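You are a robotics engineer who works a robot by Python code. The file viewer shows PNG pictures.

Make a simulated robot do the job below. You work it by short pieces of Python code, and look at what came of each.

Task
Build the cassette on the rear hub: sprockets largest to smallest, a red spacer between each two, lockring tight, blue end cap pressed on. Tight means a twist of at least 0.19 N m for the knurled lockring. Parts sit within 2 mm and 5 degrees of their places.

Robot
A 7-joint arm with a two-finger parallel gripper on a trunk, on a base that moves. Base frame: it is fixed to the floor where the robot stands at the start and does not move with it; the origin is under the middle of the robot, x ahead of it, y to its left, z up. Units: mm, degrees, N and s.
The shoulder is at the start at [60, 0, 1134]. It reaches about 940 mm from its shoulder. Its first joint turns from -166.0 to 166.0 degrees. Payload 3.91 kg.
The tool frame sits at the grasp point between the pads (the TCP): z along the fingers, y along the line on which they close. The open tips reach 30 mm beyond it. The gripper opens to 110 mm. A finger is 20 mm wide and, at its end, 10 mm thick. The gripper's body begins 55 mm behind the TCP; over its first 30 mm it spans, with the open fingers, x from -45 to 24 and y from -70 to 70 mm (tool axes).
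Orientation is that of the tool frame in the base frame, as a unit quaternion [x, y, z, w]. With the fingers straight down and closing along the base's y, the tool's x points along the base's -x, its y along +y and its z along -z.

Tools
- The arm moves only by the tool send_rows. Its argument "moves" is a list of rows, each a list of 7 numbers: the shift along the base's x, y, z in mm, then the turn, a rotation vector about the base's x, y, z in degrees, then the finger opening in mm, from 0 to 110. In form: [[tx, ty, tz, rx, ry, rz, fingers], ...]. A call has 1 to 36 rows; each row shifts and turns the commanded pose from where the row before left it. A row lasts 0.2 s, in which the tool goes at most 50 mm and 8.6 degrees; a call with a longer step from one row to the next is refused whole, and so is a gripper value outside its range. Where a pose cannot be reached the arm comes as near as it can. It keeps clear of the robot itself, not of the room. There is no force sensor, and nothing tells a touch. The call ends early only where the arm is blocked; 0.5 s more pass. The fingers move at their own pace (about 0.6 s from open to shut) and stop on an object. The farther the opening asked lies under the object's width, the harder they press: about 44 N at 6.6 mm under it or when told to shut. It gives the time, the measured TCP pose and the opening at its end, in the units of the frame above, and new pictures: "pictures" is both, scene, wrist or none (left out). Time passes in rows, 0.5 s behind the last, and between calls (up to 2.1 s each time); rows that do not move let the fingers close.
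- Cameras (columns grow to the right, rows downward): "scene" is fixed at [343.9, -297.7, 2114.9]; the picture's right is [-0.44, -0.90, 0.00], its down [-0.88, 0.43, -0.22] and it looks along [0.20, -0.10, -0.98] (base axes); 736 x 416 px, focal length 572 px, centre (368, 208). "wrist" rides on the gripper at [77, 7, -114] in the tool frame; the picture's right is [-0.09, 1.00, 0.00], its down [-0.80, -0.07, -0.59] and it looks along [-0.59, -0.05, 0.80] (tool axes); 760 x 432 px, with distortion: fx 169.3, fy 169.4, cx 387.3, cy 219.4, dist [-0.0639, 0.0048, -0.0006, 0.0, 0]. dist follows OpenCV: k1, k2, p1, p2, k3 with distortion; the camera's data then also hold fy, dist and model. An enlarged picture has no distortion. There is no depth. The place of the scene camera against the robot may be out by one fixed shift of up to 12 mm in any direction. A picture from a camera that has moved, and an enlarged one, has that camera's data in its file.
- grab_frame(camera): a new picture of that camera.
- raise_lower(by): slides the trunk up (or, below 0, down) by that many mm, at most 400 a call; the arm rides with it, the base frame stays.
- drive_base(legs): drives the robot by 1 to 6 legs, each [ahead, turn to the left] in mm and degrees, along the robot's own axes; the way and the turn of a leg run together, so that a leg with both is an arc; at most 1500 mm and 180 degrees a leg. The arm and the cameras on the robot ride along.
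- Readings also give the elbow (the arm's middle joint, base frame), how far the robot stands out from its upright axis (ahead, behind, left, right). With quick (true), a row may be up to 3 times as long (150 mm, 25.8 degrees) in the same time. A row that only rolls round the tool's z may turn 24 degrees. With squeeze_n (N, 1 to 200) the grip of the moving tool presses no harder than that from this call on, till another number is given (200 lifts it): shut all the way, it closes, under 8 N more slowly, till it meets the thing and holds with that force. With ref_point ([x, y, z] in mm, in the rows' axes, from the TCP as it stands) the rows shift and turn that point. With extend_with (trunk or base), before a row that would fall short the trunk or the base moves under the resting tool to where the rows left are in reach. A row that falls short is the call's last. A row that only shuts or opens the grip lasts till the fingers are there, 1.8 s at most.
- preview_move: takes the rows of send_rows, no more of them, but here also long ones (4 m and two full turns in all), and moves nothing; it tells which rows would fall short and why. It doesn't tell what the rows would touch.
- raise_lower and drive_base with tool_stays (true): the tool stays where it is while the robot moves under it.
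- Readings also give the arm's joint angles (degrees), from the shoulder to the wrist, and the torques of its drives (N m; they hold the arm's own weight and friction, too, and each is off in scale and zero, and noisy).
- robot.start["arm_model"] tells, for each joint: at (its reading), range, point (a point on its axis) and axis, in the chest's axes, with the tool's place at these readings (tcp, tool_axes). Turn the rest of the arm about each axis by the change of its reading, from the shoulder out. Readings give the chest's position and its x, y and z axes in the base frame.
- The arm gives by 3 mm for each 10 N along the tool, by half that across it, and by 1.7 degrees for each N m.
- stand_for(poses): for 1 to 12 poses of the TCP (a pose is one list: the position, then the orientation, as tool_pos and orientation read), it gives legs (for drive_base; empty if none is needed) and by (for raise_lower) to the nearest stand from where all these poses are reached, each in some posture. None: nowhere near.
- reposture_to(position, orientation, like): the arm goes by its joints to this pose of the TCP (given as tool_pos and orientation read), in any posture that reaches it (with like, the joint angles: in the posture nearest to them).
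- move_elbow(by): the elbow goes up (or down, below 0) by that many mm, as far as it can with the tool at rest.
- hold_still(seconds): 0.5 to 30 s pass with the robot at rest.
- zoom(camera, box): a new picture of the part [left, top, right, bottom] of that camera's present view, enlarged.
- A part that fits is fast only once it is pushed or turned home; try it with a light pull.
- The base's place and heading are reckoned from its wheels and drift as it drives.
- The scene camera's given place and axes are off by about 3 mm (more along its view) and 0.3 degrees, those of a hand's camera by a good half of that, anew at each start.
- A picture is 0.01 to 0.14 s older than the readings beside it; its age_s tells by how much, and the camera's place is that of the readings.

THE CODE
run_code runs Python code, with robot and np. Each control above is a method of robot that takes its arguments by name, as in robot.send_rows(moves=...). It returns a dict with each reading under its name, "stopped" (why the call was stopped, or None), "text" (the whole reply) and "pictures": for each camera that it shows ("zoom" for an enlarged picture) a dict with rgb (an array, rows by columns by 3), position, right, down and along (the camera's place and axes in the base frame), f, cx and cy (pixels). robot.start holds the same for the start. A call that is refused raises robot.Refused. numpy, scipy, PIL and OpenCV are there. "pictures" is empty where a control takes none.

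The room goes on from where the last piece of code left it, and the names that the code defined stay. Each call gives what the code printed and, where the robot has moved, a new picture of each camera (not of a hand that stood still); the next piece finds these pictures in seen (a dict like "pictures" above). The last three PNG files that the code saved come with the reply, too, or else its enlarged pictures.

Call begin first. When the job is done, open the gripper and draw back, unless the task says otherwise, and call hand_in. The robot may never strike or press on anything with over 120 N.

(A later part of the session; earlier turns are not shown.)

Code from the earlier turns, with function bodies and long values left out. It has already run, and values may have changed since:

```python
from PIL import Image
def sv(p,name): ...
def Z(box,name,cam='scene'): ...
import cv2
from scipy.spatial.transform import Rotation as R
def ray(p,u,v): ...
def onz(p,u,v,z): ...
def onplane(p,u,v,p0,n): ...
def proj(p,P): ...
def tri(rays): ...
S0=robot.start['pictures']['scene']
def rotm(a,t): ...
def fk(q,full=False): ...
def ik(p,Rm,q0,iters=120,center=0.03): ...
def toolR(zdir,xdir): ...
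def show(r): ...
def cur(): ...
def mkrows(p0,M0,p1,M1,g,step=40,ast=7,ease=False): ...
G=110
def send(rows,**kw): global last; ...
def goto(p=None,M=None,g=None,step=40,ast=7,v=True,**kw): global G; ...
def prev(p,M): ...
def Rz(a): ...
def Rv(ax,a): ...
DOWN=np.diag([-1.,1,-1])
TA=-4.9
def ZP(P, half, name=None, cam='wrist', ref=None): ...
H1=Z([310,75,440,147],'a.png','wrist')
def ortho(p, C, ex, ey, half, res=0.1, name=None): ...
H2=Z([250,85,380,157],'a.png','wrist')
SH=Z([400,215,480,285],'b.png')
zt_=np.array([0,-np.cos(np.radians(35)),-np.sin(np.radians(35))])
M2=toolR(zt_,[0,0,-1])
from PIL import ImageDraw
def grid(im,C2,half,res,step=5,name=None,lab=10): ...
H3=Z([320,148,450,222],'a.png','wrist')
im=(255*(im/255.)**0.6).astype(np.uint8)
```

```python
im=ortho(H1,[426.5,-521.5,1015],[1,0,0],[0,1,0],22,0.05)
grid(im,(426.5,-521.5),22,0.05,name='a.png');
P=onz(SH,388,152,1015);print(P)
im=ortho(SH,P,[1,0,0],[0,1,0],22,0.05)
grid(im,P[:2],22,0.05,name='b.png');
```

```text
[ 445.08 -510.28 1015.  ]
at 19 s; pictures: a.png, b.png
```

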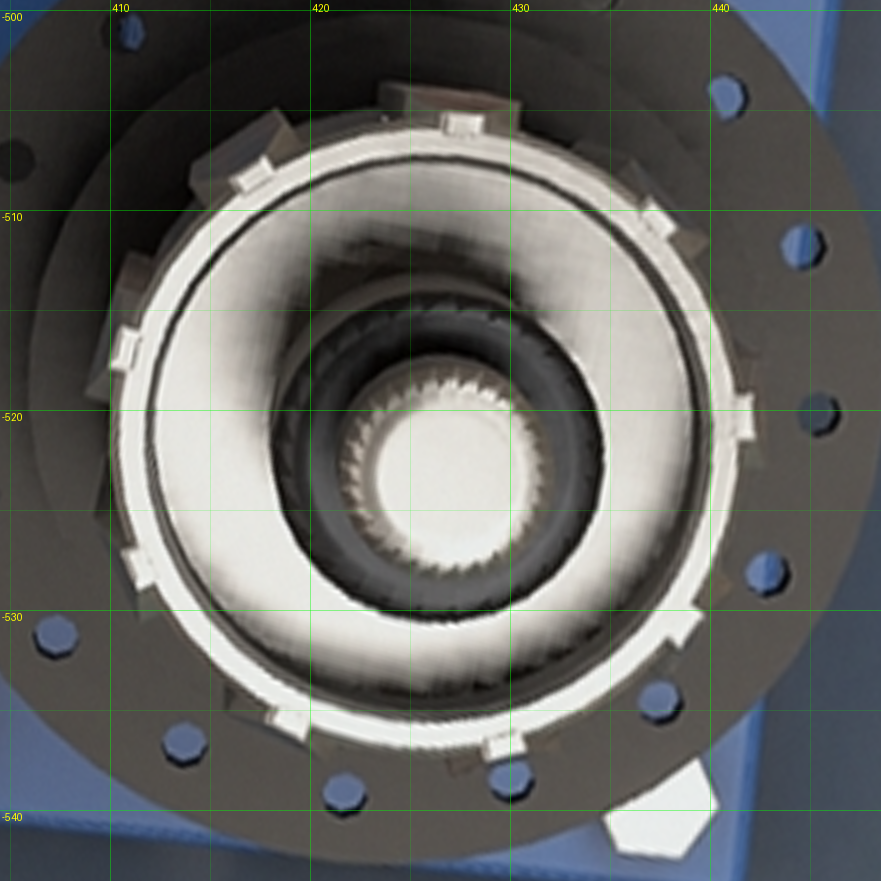

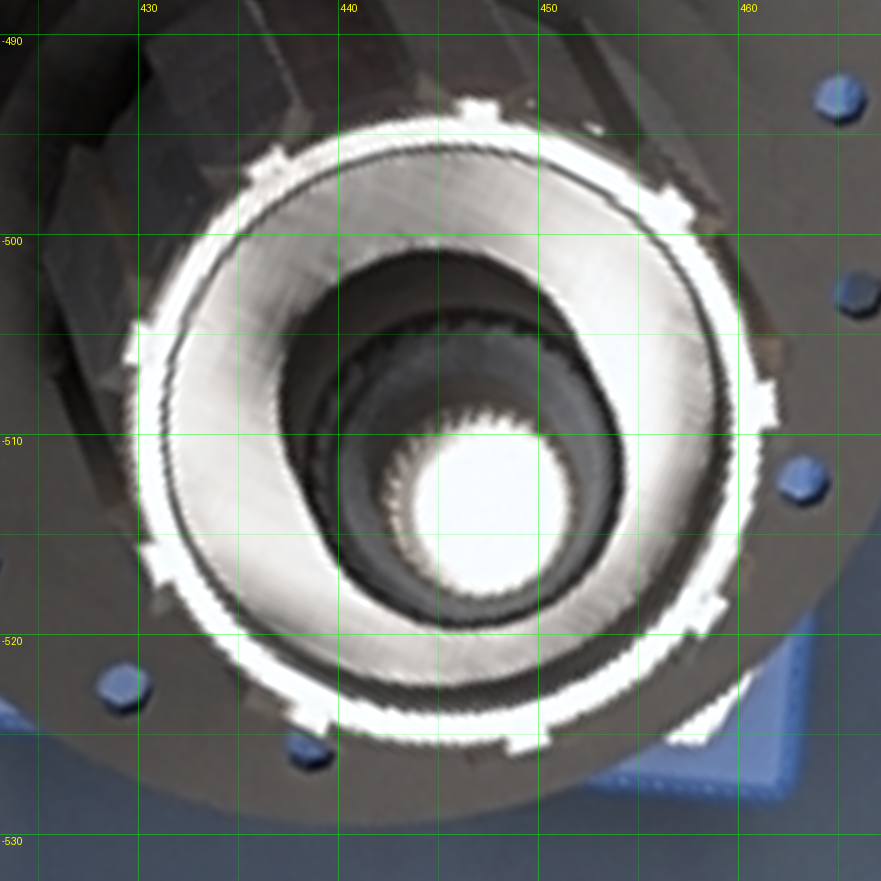

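```python
EX=Rz(TA)@np.array([1.,0,0]);EY=Rz(TA)@np.array([0,1.,0]);EZ=np.array([0,0,1.])
M3=Rz(TA)@Rv([0,1,0],-30)@DOWN;print(M3)
goto([450,-380,1110],M2)
goto([530,-340,1110],M3)
goto([530,-340,1045],M3)
```

```text
[[-0.86  0.09  0.5 ]
 [ 0.07  1.   -0.04]
 [-0.5   0.   -0.87]]
at [ 448.7 -381.  1110.1] err [-1.3 -1.   0.1] ang [-0.2   0.18  0.18] g 110.1 q [-60.0, 30.2, -40.3, 113.8, -35.9, 67.1, 128.9] t 20.4
at [ 528.9 -339.  1111.7] err [-1.1  1.   1.7] ang [0.   0.06 0.03] g 110.1 q [-22.3, 11.9, -10.0, 120.9, -16.5, 19.1, 29.0] t 23.5
at [ 533.  -342.3 1043.9] err [ 3.  -2.3 -1.1] ang [-0.11  0.07  0.  ] g 110.1 q [-25.3, 19.7, -14.2, 124.3, -19.7, 8.0, 33.6] t 24.3
at 24 s; pictures: scene, wrist
```

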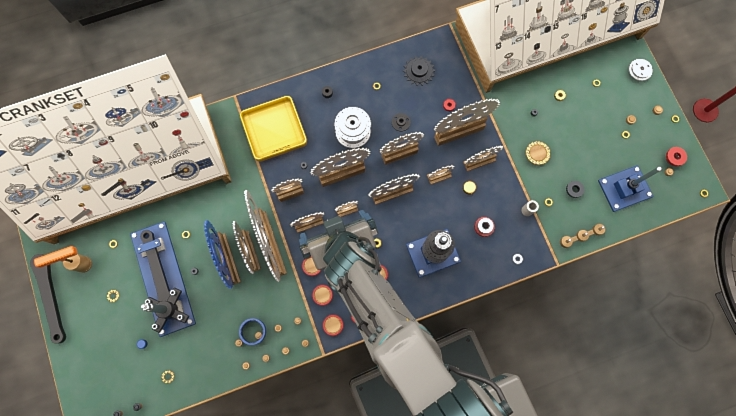

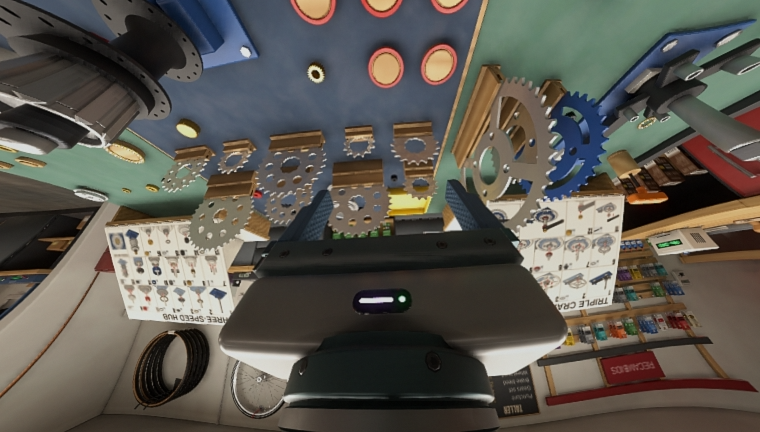

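```python
V={}
V['a1']=Z([320,110,450,184],'a.png','wrist')
V['a2']=Z([320,160,450,234],'b.png','wrist')
print(V['a1']['position'])
Image.fromarray(V['a1']['rgb'][::-1,::-1]).resize((1520,868),Image.BICUBIC).save('a.png')
Image.fromarray(V['a2']['rgb'][::-1,::-1]).resize((1520,868),Image.BICUBIC).save('b.png')
```

```text
[ 409.2 -325.3 1104.9]
at 24 s; pictures: a.png, b.png
```

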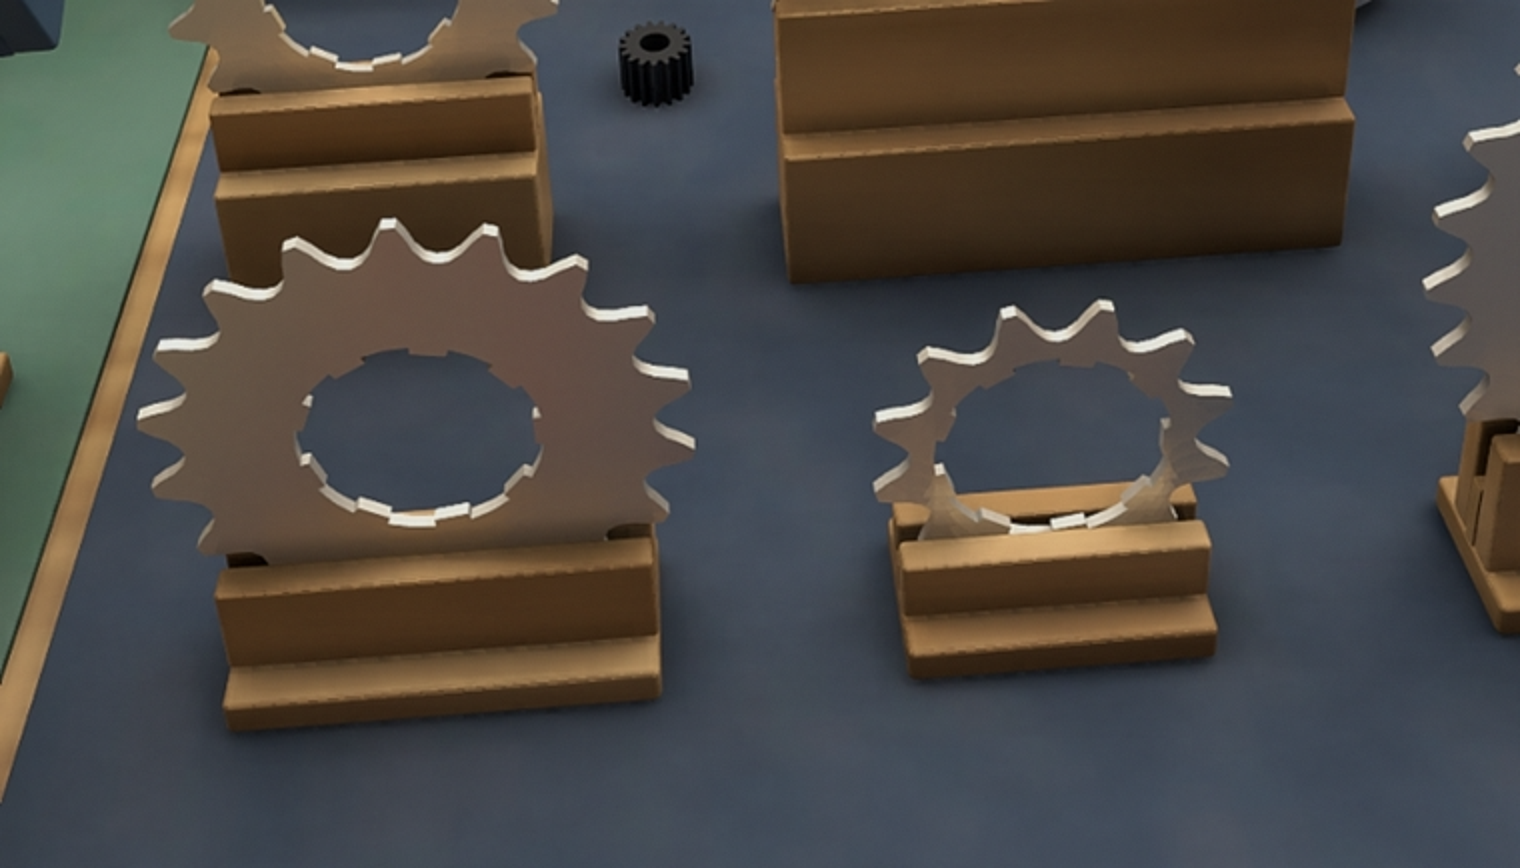

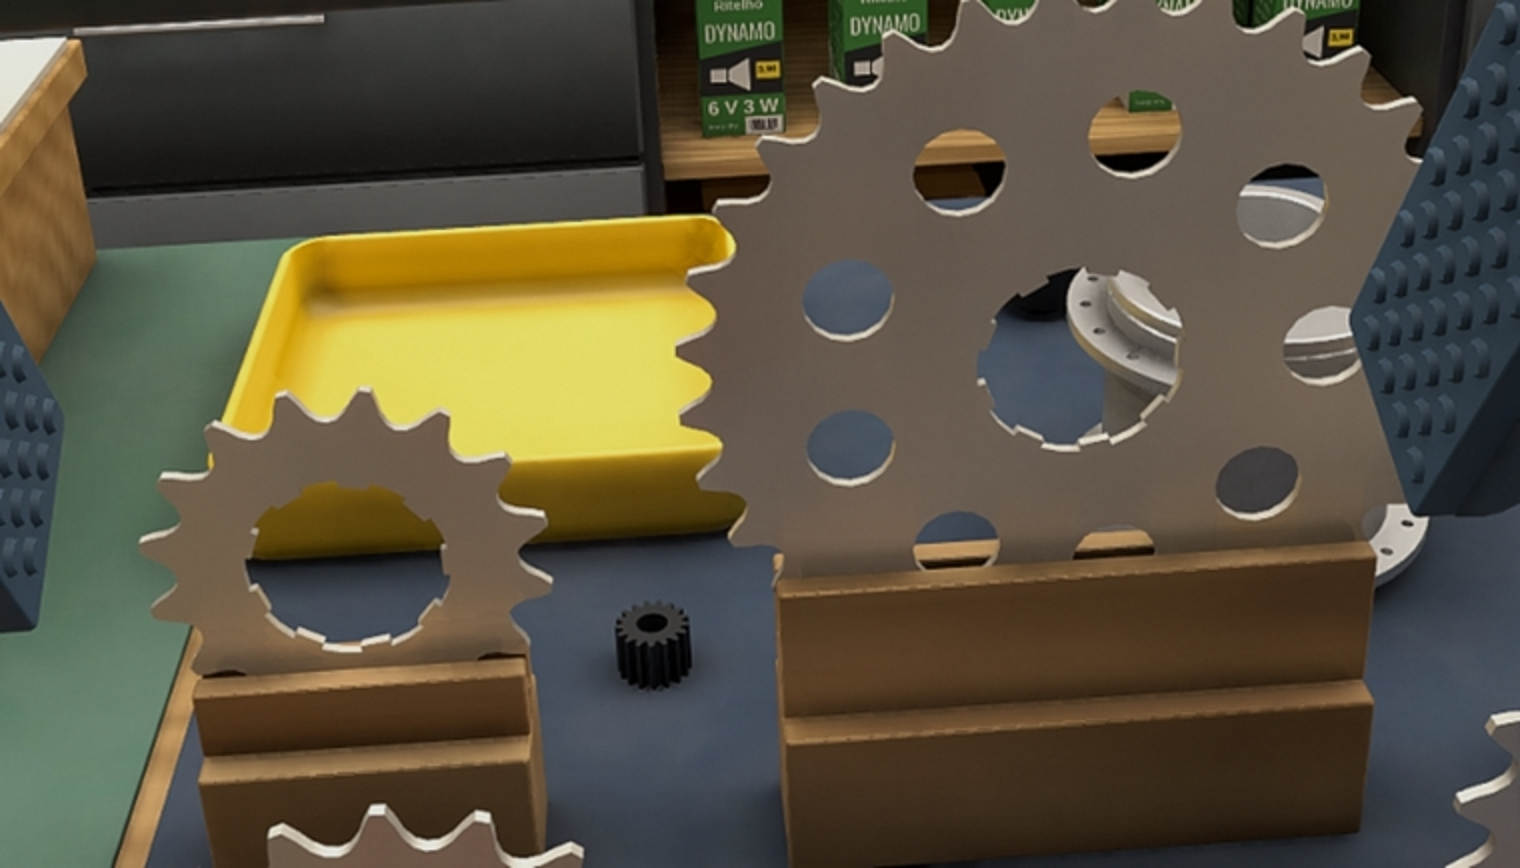

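```python
for i in range(3):
    r=robot.send_rows(moves=[[0,0,0,0,0,0,110]]);print(r['tool_pos'],r['orientation'],r['joint angles'],r['chest position'],r['joint torques'])
for i in range(4):
    r=robot.send_rows(moves=[[0,0,2,0,0,0,110]]);print(r['tool_pos'],r['orientation'],r['chest position'],r['joint torques'])
r=robot.hold_still(seconds=1);print(r['tool_pos'],r['orientation'],r['joint torques'])
last=r
print(robot.grab_frame(camera='wrist')['pictures']['wrist']['along'].tolist())
```

```text
[532.9, -342.3, 1044.1] [0.041, 0.965, -0.011, 0.258] [-25.3, 19.7, -14.2, 124.4, -19.7, 8.0, 33.6] [-22.8, -397.9, 1132.6] [-0.49, -13.53, -0.72, -6.31, -0.07, -0.59, 0.04]
[532.7, -342.2, 1044.0] [0.041, 0.965, -0.011, 0.258] [-25.3, 19.7, -14.2, 124.4, -19.6, 8.0, 33.6] [-22.9, -398.0, 1132.6] [0.07, -13.89, -0.1, -6.76, -0.08, -0.49, 0.0]
[532.7, -342.2, 1044.1] [0.041, 0.965, -0.011, 0.258] [-25.3, 19.7, -14.2, 124.4, -19.6, 8.0, 33.6] [-22.9, -398.0, 1132.6] [0.39, -13.92, -0.25, -6.55, -0.07, -0.52, 0.01]
[532.6, -341.3, 1044.7] [0.041, 0.965, -0.011, 0.258] [-22.9, -398.0, 1132.6] [0.47, -14.37, -0.08, -6.91, -0.02, -0.46, -0.02]
[532.2, -341.6, 1048.2] [0.041, 0.965, -0.011, 0.258] [-22.9, -397.9, 1132.6] [0.62, -13.76, -0.14, -6.59, -0.02, -0.44, -0.06]
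[530.9, -341.5, 1050.3] [0.041, 0.965, -0.011, 0.258] [-23.1, -398.0, 1132.6] [0.01, -13.46, -0.52, -6.35, -0.16, -0.5, 0.03]
[532.3, -340.9, 1051.3] [0.041, 0.965, -0.011, 0.258] [-23.0, -398.0, 1132.6] [0.74, -13.92, -0.08, -6.63, 0.01, -0.45, -0.02]
[532.5, -340.8, 1051.3] [0.041, 0.965, -0.011, 0.258] [0.19, -13.69, -0.29, -6.53, -0.08, -0.49, 0.01]
[0.9062, -0.1316, -0.402]
at 28 s; pictures: scene, wrist
```

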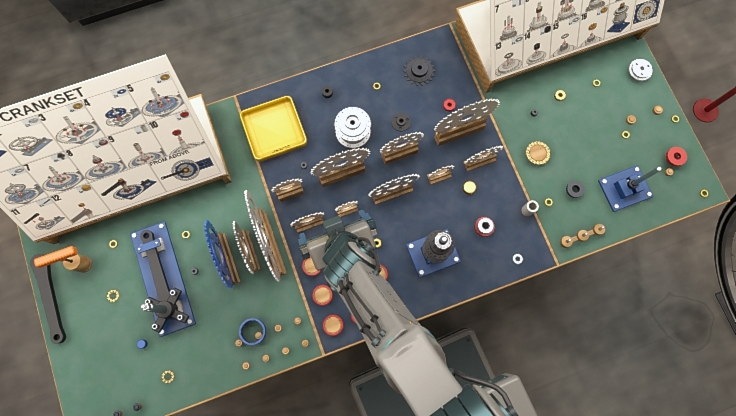

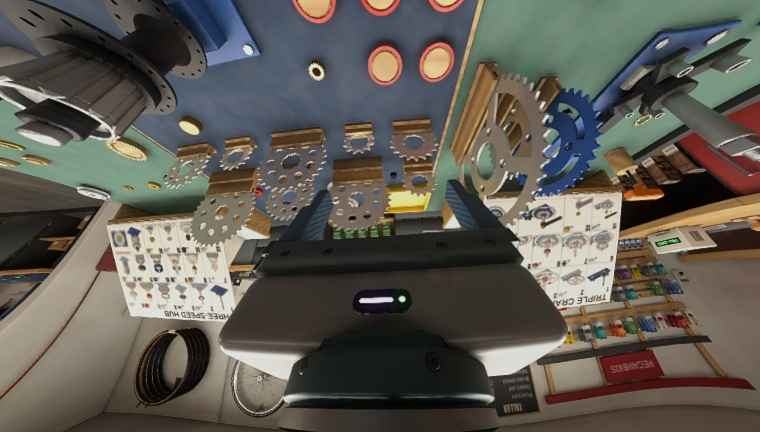

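```python
def gray(p):return cv2.cvtColor(p['rgb'],cv2.COLOR_RGB2GRAY).astype(np.float32)
def shift(a,b):
    w=np.eye(2,3,dtype=np.float32)
    (dx,dy),_=cv2.phaseCorrelate(a,b);w[0,2]=dx;w[1,2]=dy
    _,w=cv2.findTransformECC(a,b,w,cv2.MOTION_TRANSLATION,(3,100,1e-6),None,5)
    return w[:,2]
box=[285,205,408,275]
def snap():return robot.zoom(camera='scene',box=box)['pictures']['zoom']
s0=snap();sv(s0,'a.png');u,v=proj(s0,cur()[0]+[18,10,100])[0];print(u,v)
roi=lambda s:gray(s)[100:300,170:470].copy()
p0=cur()[0];cum=np.zeros(3)
for d in [[1,0,0]]*3+[[0,1,0]]*3+[[-1,0,0]]*3+[[0,-1,0]]*3+[[0.3,0,0]]*3:
    last=robot.send_rows(moves=[d+[0,0,0,110]]);s=snap();cum+=d
    sh=shift(roi(s0),roi(s))
    print(cum,cur()[0]-p0,onz(s0,320+sh[0],200+sh[1],1130)-onz(s0,320,200,1130))
```

```text
286.3421877333675 78.46949999858239
[1. 0. 0.] [ 1.5  0.9 -0.2] [0.92 1.   0.  ]
[2. 0. 0.] [ 1.4  0.9 -0.1] [1.31 0.59 0.  ]
[3. 0. 0.] [3.  1.4 0.2] [2.55 1.13 0.  ]
[3. 1. 0.] [2.2 1.8 0.7] [3.17 2.11 0.  ]
[3. 2. 0.] [3.6 1.4 0.3] [3.41 2.45 0.  ]
[3. 3. 0.] [1.9 3.  1.1] [3.31 4.26 0.  ]
[2. 3. 0.] [ 1.5  5.2 -0.6] [2.41 4.58 0.  ]
[1. 3. 0.] [ 1.6  5.1 -0.6] [1.87 4.97 0.  ]
[0. 3. 0.] [-0.2  3.3 -0.9] [0.8  4.71 0.  ]
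[0. 2. 0.] [-0.2  1.9 -0.5] [0.23 4.05 0.  ]
[0. 1. 0.] [-0.3  1.9 -0.4] [0.58 2.27 0.  ]
[0. 0. 0.] [-0.2  0.8 -1.1] [0.39 1.53 0.  ]
[0.3 0.  0. ] [ 0.2  0.1 -0.3] [0.45 1.32 0.  ]
[0.6 0.  0. ] [ 0.3  0.1 -0.3] [0.51 1.27 0.  ]
[0.9 0.  0. ] [1.5 1.3 0.7] [1.21 0.88 0.  ]
at 35 s; pictures: scene, wrist, a.png
```

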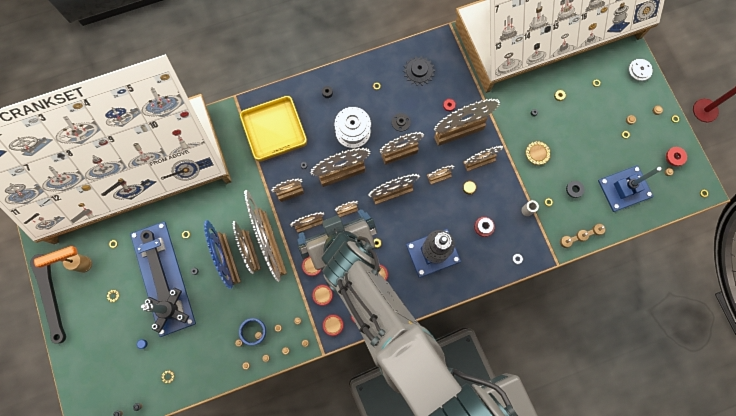

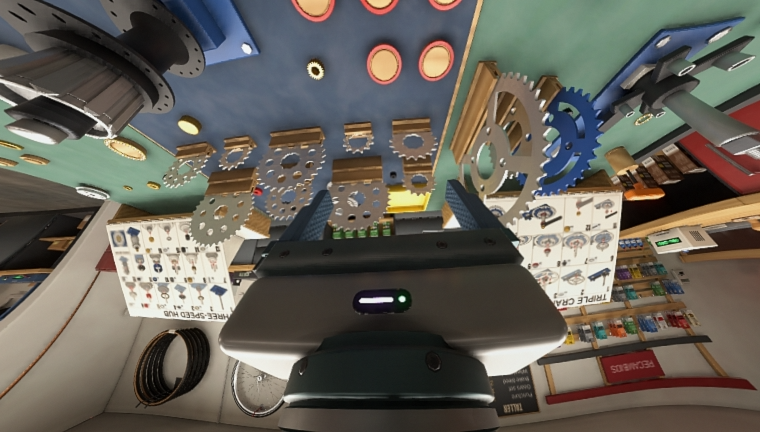

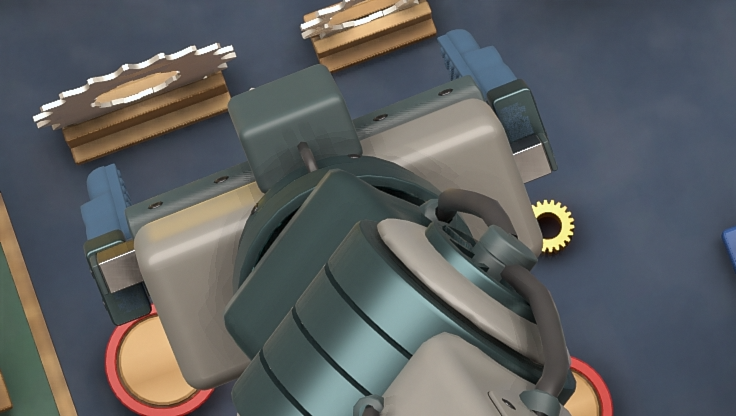

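```python
CP=np.array([532.0,-341.0,1051.0])+[0.9,0.3,0];CM=M3.copy()
RES=[]
def send(rows,**kw):
    global last,CP,CM
    for i in range(0,len(rows),36):
        ch=[[float(x) for x in row] for row in rows[i:i+36]]
        last=robot.send_rows(moves=ch,**kw)
        if last['stopped']:
            print('STOPPED',last['stopped']);print(last['text']);CP,CM=cur();raise RuntimeError('stopped')
        for row in ch:
            if 'ref_point' in kw: raise RuntimeError
            CP=CP+np.array(row[:3]);CM=R.from_rotvec(row[3:6],degrees=True).as_matrix()@CM
    return last
def goto(p=None,M=None,g=None,step=40,ast=7,v=True,pad=0,**kw):
    global G
    if p is None:p=CP.copy()
    if M is None:M=CM.copy()
    if g is not None:G=g
    send(mkrows(CP,CM,p,M,G,step,ast)+[[0]*6+[G]]*pad,**kw)
    p1,M1=cur();e=R.from_matrix(M1@M.T).as_rotvec(degrees=True);RES.append(np.r_[p1-p,e])
    if v:print('at',p1,'err',p1-p,'ang',e,'g',last['grip_width'],'q',last['joint angles'],'t',last['time'])
    return last
def rel(d,**kw):return goto(CP+np.array(d,float),**kw)
SP=dict(A1=[690,-290,915],A2=[678,-418,945],A3=[662,-560,925],A4=[648,-703,950],B1=[598,-301,895],B2=[593,-391,882],B3=[584,-501,915],B4=[573,-615,885],B5=[563,-716,900])
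VW={k:[] for k in SP}
def look(keys,half=42):
    ref=robot.grab_frame(camera='wrist')['pictures']['wrist']
    for k in keys:VW[k].append(ZP(SP[k],half,ref=ref))
    return ref
goto([530,-300,1052],pad=1);look(['A1','A2','B1','B2'])
goto([530,-400,1052],pad=1);look(['A1','A2','B1','B2','B3','A3'])
goto([530,-490,1062],pad=1);look(['A2','B2','B3','A3','B4'])
goto([520,-600,1062],pad=1);look(['B3','A3','B4','A4','B5'])
goto([510,-700,1052],pad=1);look(['A3','B4','A4','B5'])
```

```text
at [ 530.1 -300.5 1053. ] err [ 0.1 -0.5  1. ] ang [-0.11  0.07  0.  ] g 110.1 q [-35.3, 19.9, -19.0, 122.5, -20.5, 11.1, 39.9] t 35.8
at [ 529.  -397.1 1051.3] err [-1.   2.9 -0.7] ang [-0.11  0.07  0.  ] g 110.1 q [-8.2, 17.3, -3.8, 125.5, -16.0, 7.8, 21.8] t 36.9
at [ 527.6 -488.6 1061.4] err [-2.4  1.4 -0.6] ang [-0.11  0.07  0.  ] g 110.1 q [22.7, 17.4, 16.4, 123.9, -9.5, 9.7, 2.3] t 38.0
at [ 519.7 -601.1 1060.5] err [-0.3 -1.1 -1.5] ang [-0.03  0.06  0.14] g 110.1 q [49.9, 23.0, 31.6, 118.5, -5.3, 13.5, -16.9] t 39.1
at [ 509.9 -700.  1053.2] err [-0.1  0.   1.2] ang [-0.11  0.07  0.  ] g 110.1 q [63.5, 30.7, 36.5, 110.0, -5.6, 18.7, -28.5] t 40.2
at 40 s; pictures: scene, wrist, 121_zoom.png, 122_zoom.png, 123_zoom.png
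```

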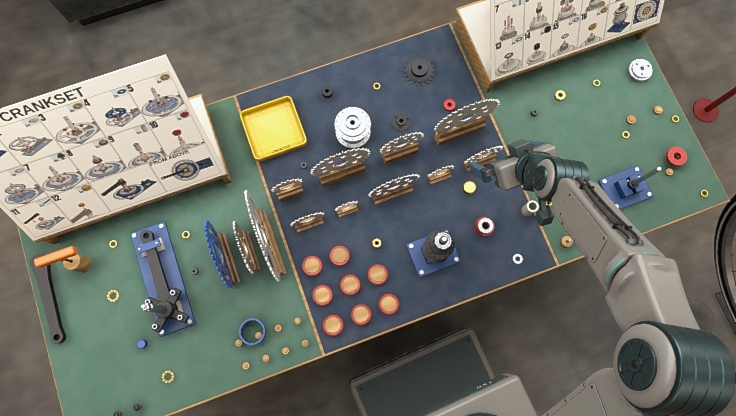

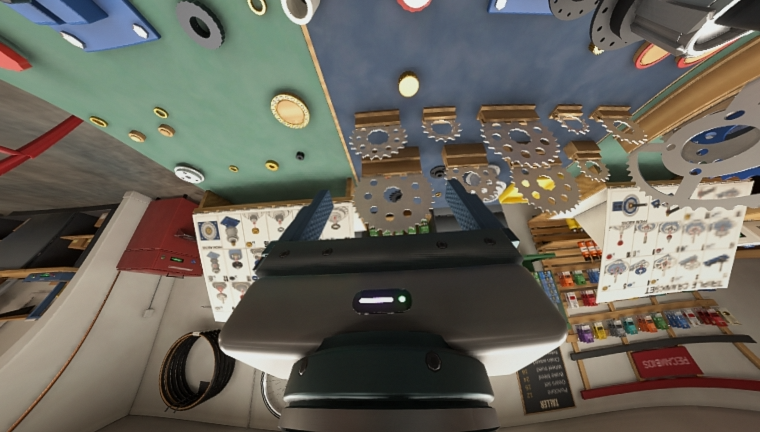

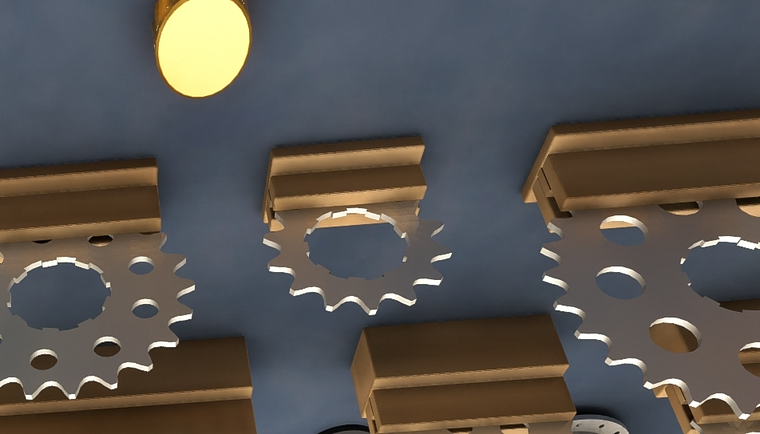

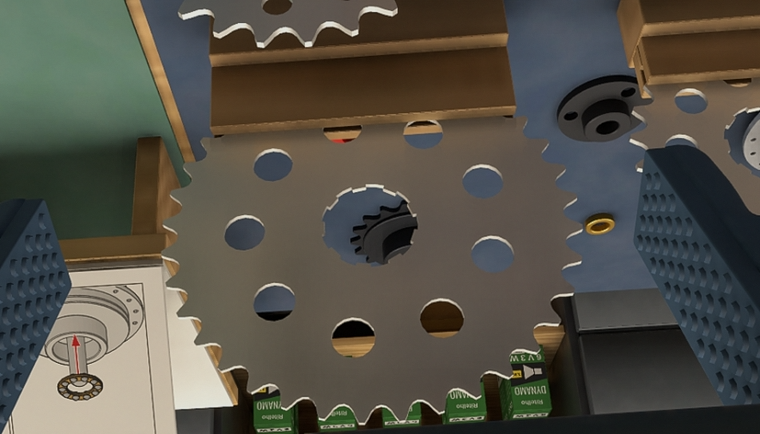

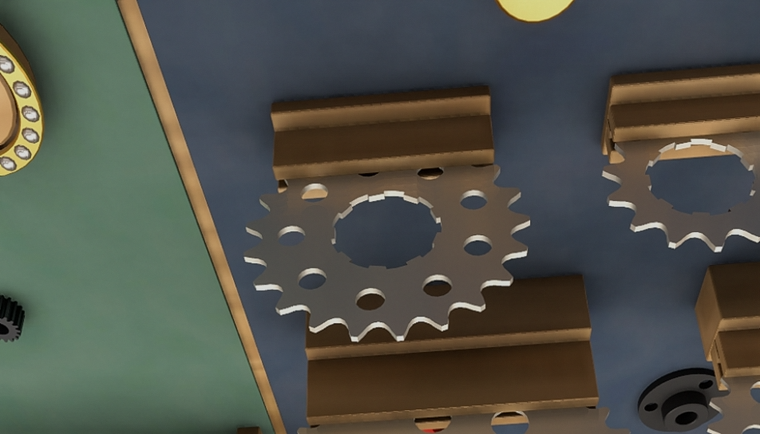

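```python
# scene camera registration from hub features
Pw=np.array([[426.3,-521.5,1034],[390.5,-559.2,859.5],[400.2,-477.3,859.5],[461.3,-484.0,859.5],[426.0,-521.4,1015.3]])
uv=[(393,143),(464.5,263),(258.5,340.5),(197,184),proj(SH,[445.3,-509.7,1015])[0]]
for P,(u,v) in zip(Pw,uv):print(P,onz(SH,u,v,P[2])-P)
def edges(im):
    g=cv2.GaussianBlur(im.astype(np.float32),(0,0),1.0)
    return np.sqrt((cv2.Sobel(g,-1,1,0)**2+cv2.Sobel(g,-1,0,1)**2).sum(2))
RAD=dict(A1=33,A2=67,A3=52,A4=75,B1=39,B2=25,B3=58,B4=29,B5=45)
for k in SP:
    vs=VW[k];C=np.array(SP[k],float);best=[]
    for dx in np.arange(-14,14.1,0.5):
        E=[np.minimum(edges(ortho(p,C+dx*EX,-EY,EZ,RAD[k],0.4)),60) for p in vs]
        n=E[0].shape[0];yy,xx=np.mgrid[:n,:n];m=(np.hypot(xx-n/2,yy-n/2)<n/2)&(yy<n*0.65)
        E=[(e[m]-e[m].mean())/e[m].std() for e in E]
        best.append((np.mean([(E[i]*E[j]).mean() for i in range(len(E)) for j in range(i)]),dx))
    b=max(best);print(k,b,C+b[1]*EX);SP[k]=C+b[1]*EX
```

```text
[ 426.3 -521.5 1034. ] [18.93 12.08  0.  ]
[ 390.5 -559.2  859.5] [19.46 12.68  0.  ]
[ 400.2 -477.3  859.5] [17.64 12.72  0.  ]
[ 461.3 -484.   859.5] [18.59 13.4   0.  ]
[ 426.  -521.4 1015.3] [19.27 11.76  0.  ]
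A1 (np.float32(0.28663212), np.float64(7.0)) [ 696.97 -290.6   915.  ]
A2 (np.float32(0.29026288), np.float64(4.0)) [ 681.99 -418.34  945.  ]
A3 (np.float32(0.26788485), np.float64(-2.0)) [ 660.01 -559.83  925.  ]
A4 (np.float32(0.41762775), np.float64(-4.0)) [ 644.01 -702.66  950.  ]
B1 (np.float32(0.5176521), np.float64(14.0)) [ 611.95 -302.2   895.  ]
B2 (np.float32(0.61595654), np.float64(11.5)) [ 604.46 -391.98  882.  ]
B3 (np.float32(0.41299203), np.float64(4.5)) [ 588.48 -501.38  915.  ]
B4 (np.float32(0.5592664), np.float64(2.5)) [ 575.49 -615.21  885.  ]
B5 (np.float32(0.5567097), np.float64(0.0)) [ 563. -716.  900.]
at 40 s; pictures: none, as the robot has not moved
```

```python
SOFF=np.array([19.0,12.3,0])
def fixs(p):
    p=dict(p);p['position']=np.array(p['position'])-SOFF;return p
S0f=fixs(S0)
def SZ(P,half=35,name=None):
    u,v=proj(S0f,P)[0];W,H=736,416
    box=[max(0,u-half*W/H),max(0,v-half),min(W,u+half*W/H),min(H,v+half)]
    p=fixs(robot.zoom(camera='scene',box=[float(b) for b in box])['pictures']['zoom'])
    if name:sv(p,name)
    return p
MD=Rz(TA)@DOWN
goto([470,-800,1060],MD,pad=1)
SV={k:SZ(SP[k]) for k in SP}
for k in SP:
    vs=VW[k]+[SV[k]];C=np.array(SP[k],float);best=[]
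    for dx in np.arange(-20,20.1,0.25):
        E=[np.minimum(edges(ortho(p,C+dx*EX,-EY,EZ,RAD[k]+5,0.5)),60) for p in vs]
        E=[cv2.GaussianBlur(e,(0,0),1.5) for e in E]
        n=E[0].shape[0];yy,xx=np.mgrid[:n,:n];m=(np.hypot(xx-n/2,yy-n/2)<n/2)&(yy<n*0.65)
        E=[(e[m]-e[m].mean())/e[m].std() for e in E]
        best.append((np.mean([(E[i]*E[-1]).mean() for i in range(len(E)-1)]),dx))
    b=max(best);print(k,b,C+b[1]*EX,(C+b[1]*EX)@EX);SP[k]=C+b[1]*EX
```

```text
at [ 468.7 -798.5 1060.1] err [-1.3  1.5  0.1] ang [-0.23  0.01 -0.37] g 110.1 q [54.5, 40.3, 23.8, 82.0, -17.5, 61.2, -25.4] t 41.8
A1 (np.float32(0.20619792), np.float64(6.25)) [ 703.2  -291.13  915.  ] 725.4991620815621
A2 (np.float32(0.2784105), np.float64(-5.25)) [ 676.75 -417.89  945.  ] 709.9763846888542
A3 (np.float32(0.3341588), np.float64(3.75)) [ 663.74 -560.15  925.  ] 709.164063035306
A4 (np.float32(0.5359451), np.float64(5.75)) [ 649.74 -703.15  950.  ] 707.4298488972768
B1 (np.float32(0.22809821), np.float64(-5.75)) [ 606.22 -301.7   895.  ] 629.7749809865097
B2 (np.float32(0.3505753), np.float64(-5.5)) [ 598.98 -391.51  882.  ] 630.2307775879183
B3 (np.float32(0.4091371), np.float64(-1.25)) [ 587.24 -501.28  915.  ] 627.9095314673106
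B4 (np.float32(0.3696238), np.float64(2.75)) [ 578.23 -615.45  885.  ] 628.6872624468704
B5 (np.float32(0.41800982), np.float64(4.25)) [ 567.23 -716.36  900.  ] 626.3509187218355
at 42 s; pictures: scene, wrist, 132_zoom.png, 133_zoom.png, 134_zoom.png
```

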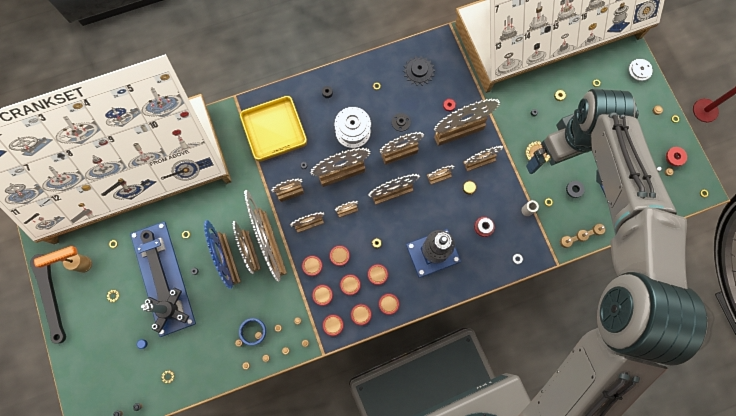

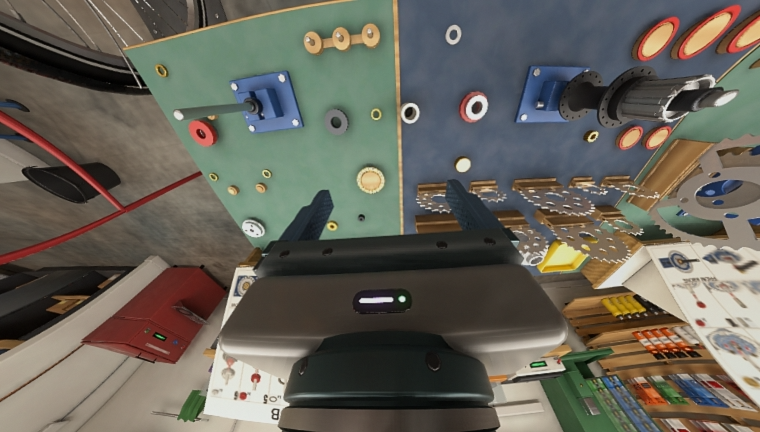

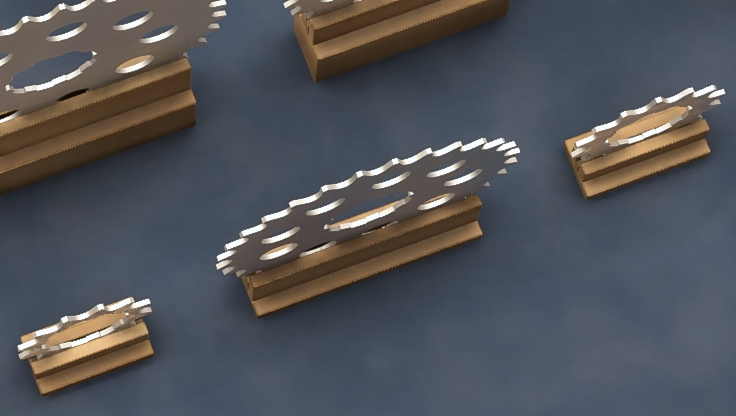

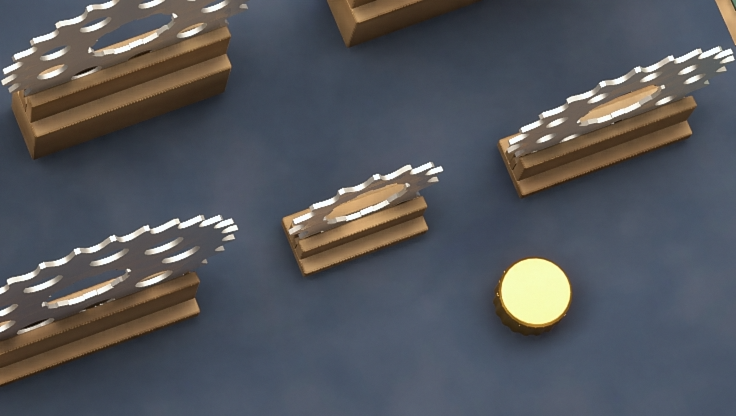

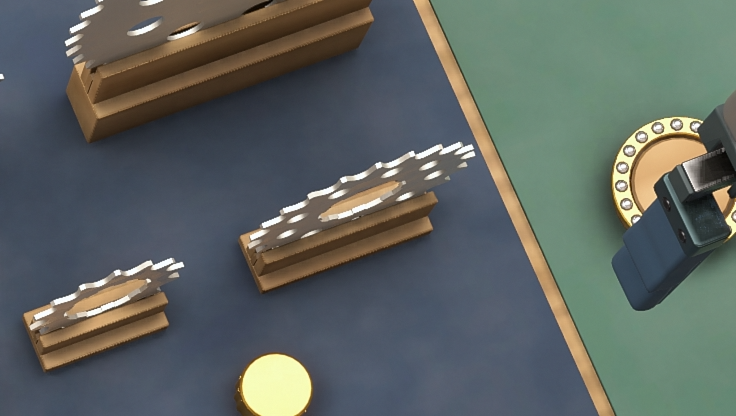

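```python
TA=-5.3;EX=Rz(TA)@np.array([1.,0,0]);EY=Rz(TA)@np.array([0,1.,0]);MD=Rz(TA)@DOWN
for k in SP:
    d=711.5 if k[0]=='A' else 631.2
    print(k,SP[k]@EX);SP[k]=SP[k]+EX*(d-SP[k]@EX)
bestview=dict(A1=0,A2=1,A3=1,A4=1,B1=0,B2=1,B3=1,B4=1,B5=1)
def sheet(keys,name):
    ims=[]
    for k in keys:
        p=VW[k][bestview[k]];h=RAD[k]+8;res=h*2/600
        im=ortho(p,SP[k],-EY,EZ,h,res);im=(255*(im/255.)**0.7).astype(np.uint8)
        I=grid(im,(0,SP[k][2]),h,res,step=10);ImageDraw.Draw(I).text((20,20),k,fill=(255,0,0))
        ims.append(np.array(I)[:598,:598])
    Image.fromarray(np.hstack(ims)).save(name)
sheet(['A4','A2','B3'],'a.png');sheet(['A3','B5','B1'],'b.png');sheet(['A1','B4','B2'],'c.png')
```

```text
A1 727.0871892137109
A2 712.4622813834276
A3 712.6472365220023
A4 711.9160847522766
B1 631.4967152891146
B2 632.5814994992951
B3 631.0308088503159
B4 632.6080354006042
B5 630.9802421201558
at 42 s; pictures: a.png, b.png, c.png
```

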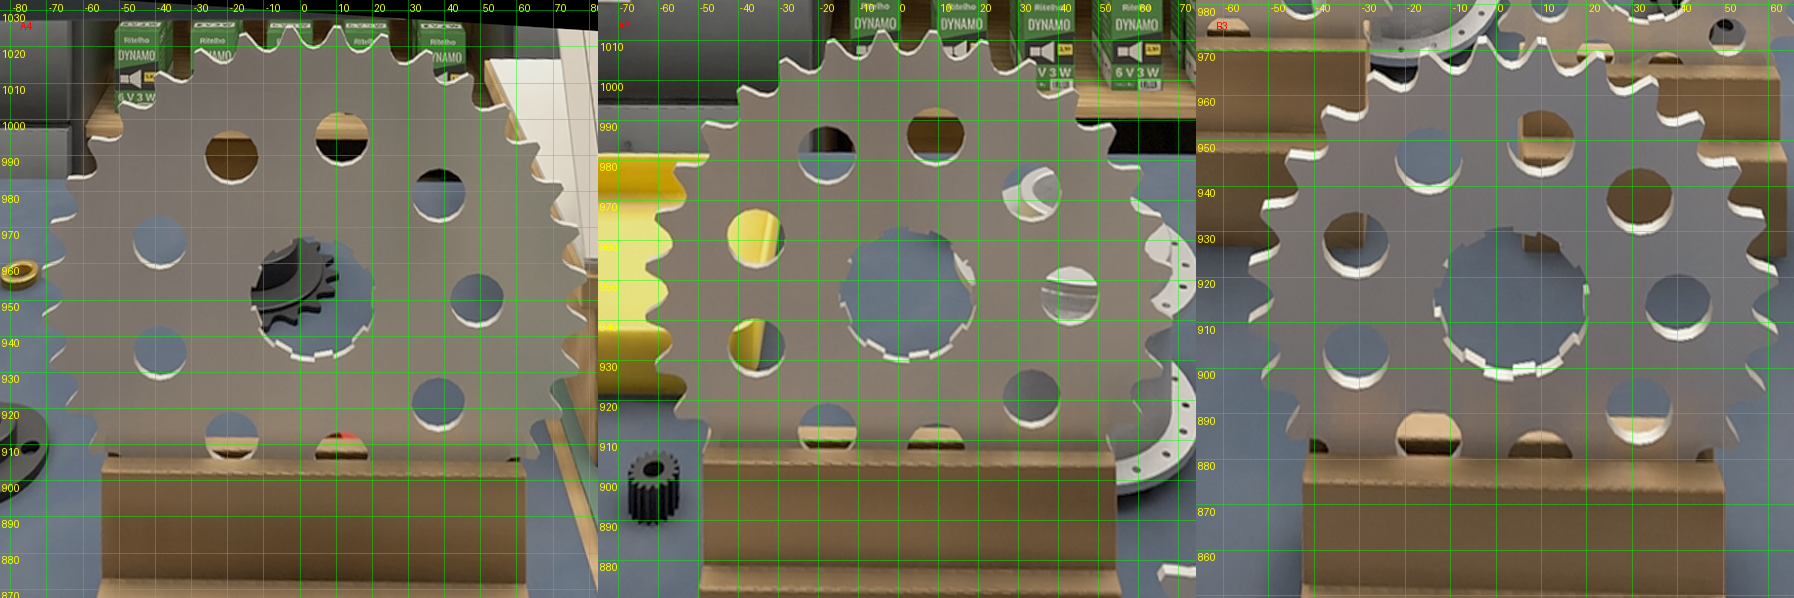

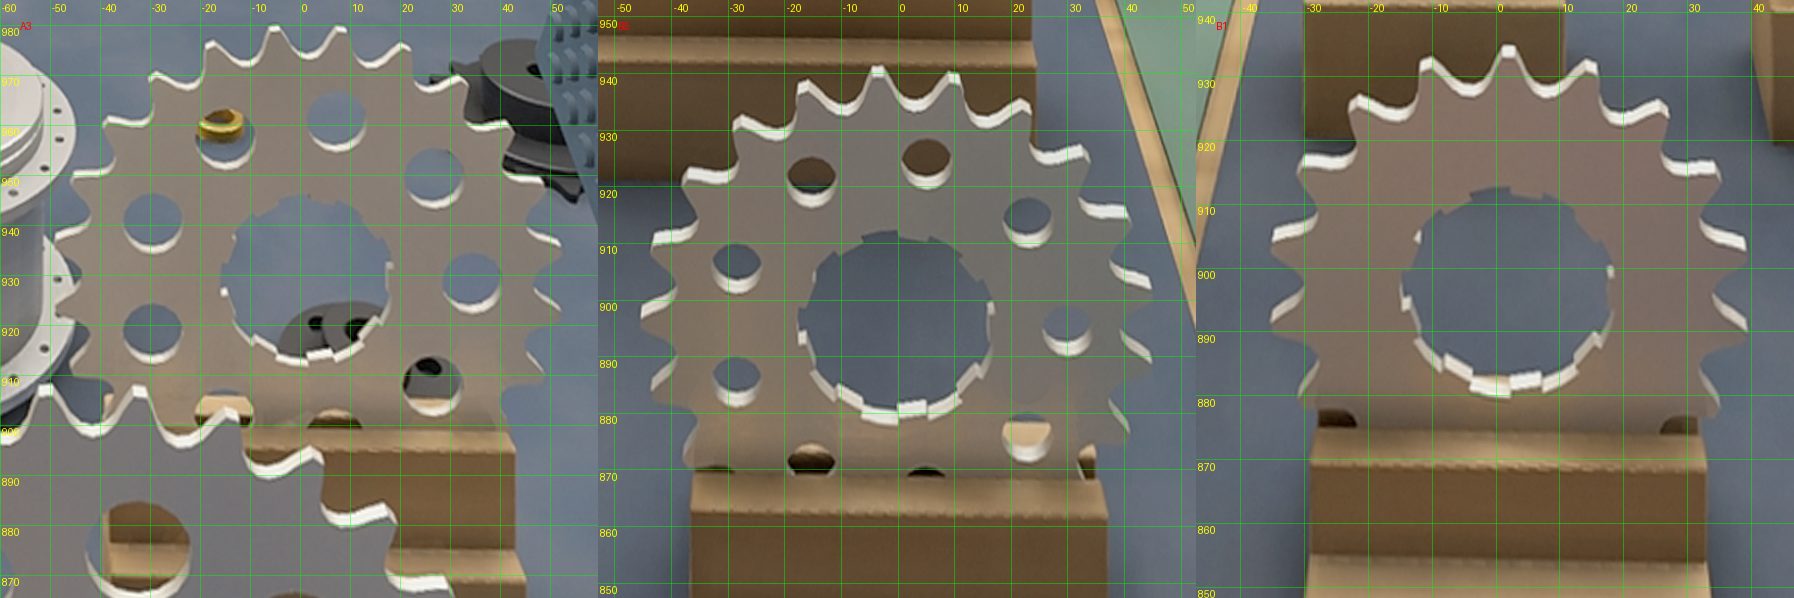

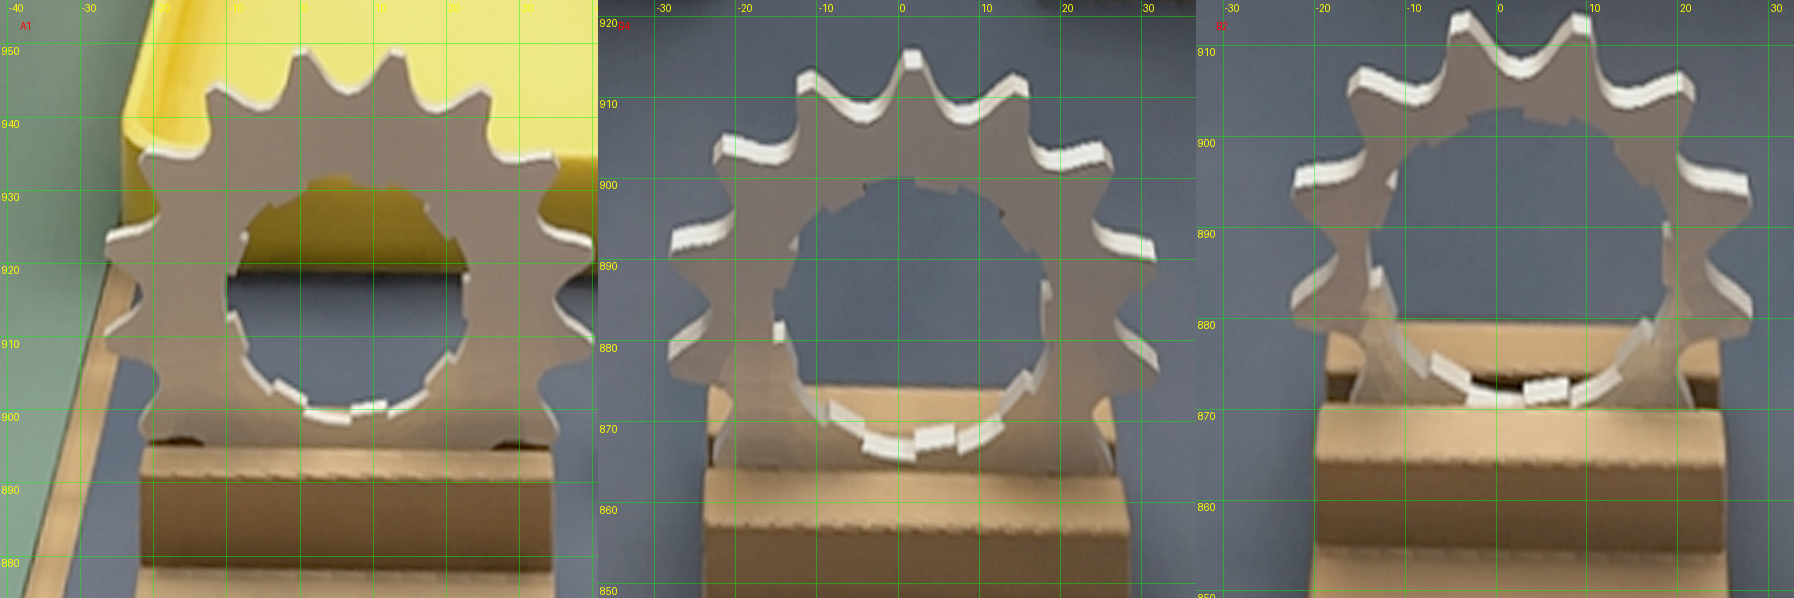

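```python
NT=dict(A4=36,A2=32,B3=28,A3=24,B5=21,B1=18,A1=16,B4=14,B2=12)
RT={k:12.7/(2*np.sin(np.pi/n))+1.75 for k,n in NT.items()};print(RT)
for k,(a,z) in dict(A4=(3.5,950.5),A2=(2.3,946.5),B3=(3.2,914.3),A3=(1.2,929),B5=(-0.5,895.3),B1=(1.7,896),A1=(6.5,915),B4=(1.5,883),B2=(2.7,886.5)).items():
    SP[k]=SP[k]-a*EY;SP[k][2]=z
print(SP)
L1=ZP([414,-874,860],35,'a.png')
goto([500,-780,965],MD,pad=1)
L2=ZP([414,-874,860],35,'b.png')
LS=SZ([414,-874,860],35,'c.png')
```

```text
{'A4': np.float64(74.60807911000359), 'A2': np.float64(66.53458745735237), 'B3': np.float64(58.464417116916216), 'A3': np.float64(50.39923960468147), 'B5': np.float64(44.35536398778333), 'B1': np.float64(38.31819256796207), 'A1': np.float64(34.29902618631713), 'B4': np.float64(30.28664096721183), 'B2': np.float64(26.284515987742335)}
{'A1': array([ 687.08, -296.16,  915.  ]), 'A2': array([ 675.58, -420.09,  946.5 ]), 'A3': array([ 662.49, -561.24,  929.  ]), 'A4': array([ 649.01, -706.6 ,  950.5 ]), 'B1': array([ 605.77, -303.37,  896.  ]), 'B2': array([ 597.35, -394.07,  886.5 ]), 'B3': array([ 587.11, -504.48,  914.3 ]), 'B4': array([ 576.69, -616.81,  883.  ]), 'B5': array([ 567.5 , -715.89,  895.3 ])}
at [ 499.4 -780.6  964.9] err [-0.6 -0.6 -0.1] ang [-0.23 -0.1   0.03] g 110.1 q [50.0, 49.1, 22.2, 82.9, -21.6, 52.0, -19.4] t 43.0
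at 43 s; pictures: scene, wrist, a.png, b.png, c.png
```

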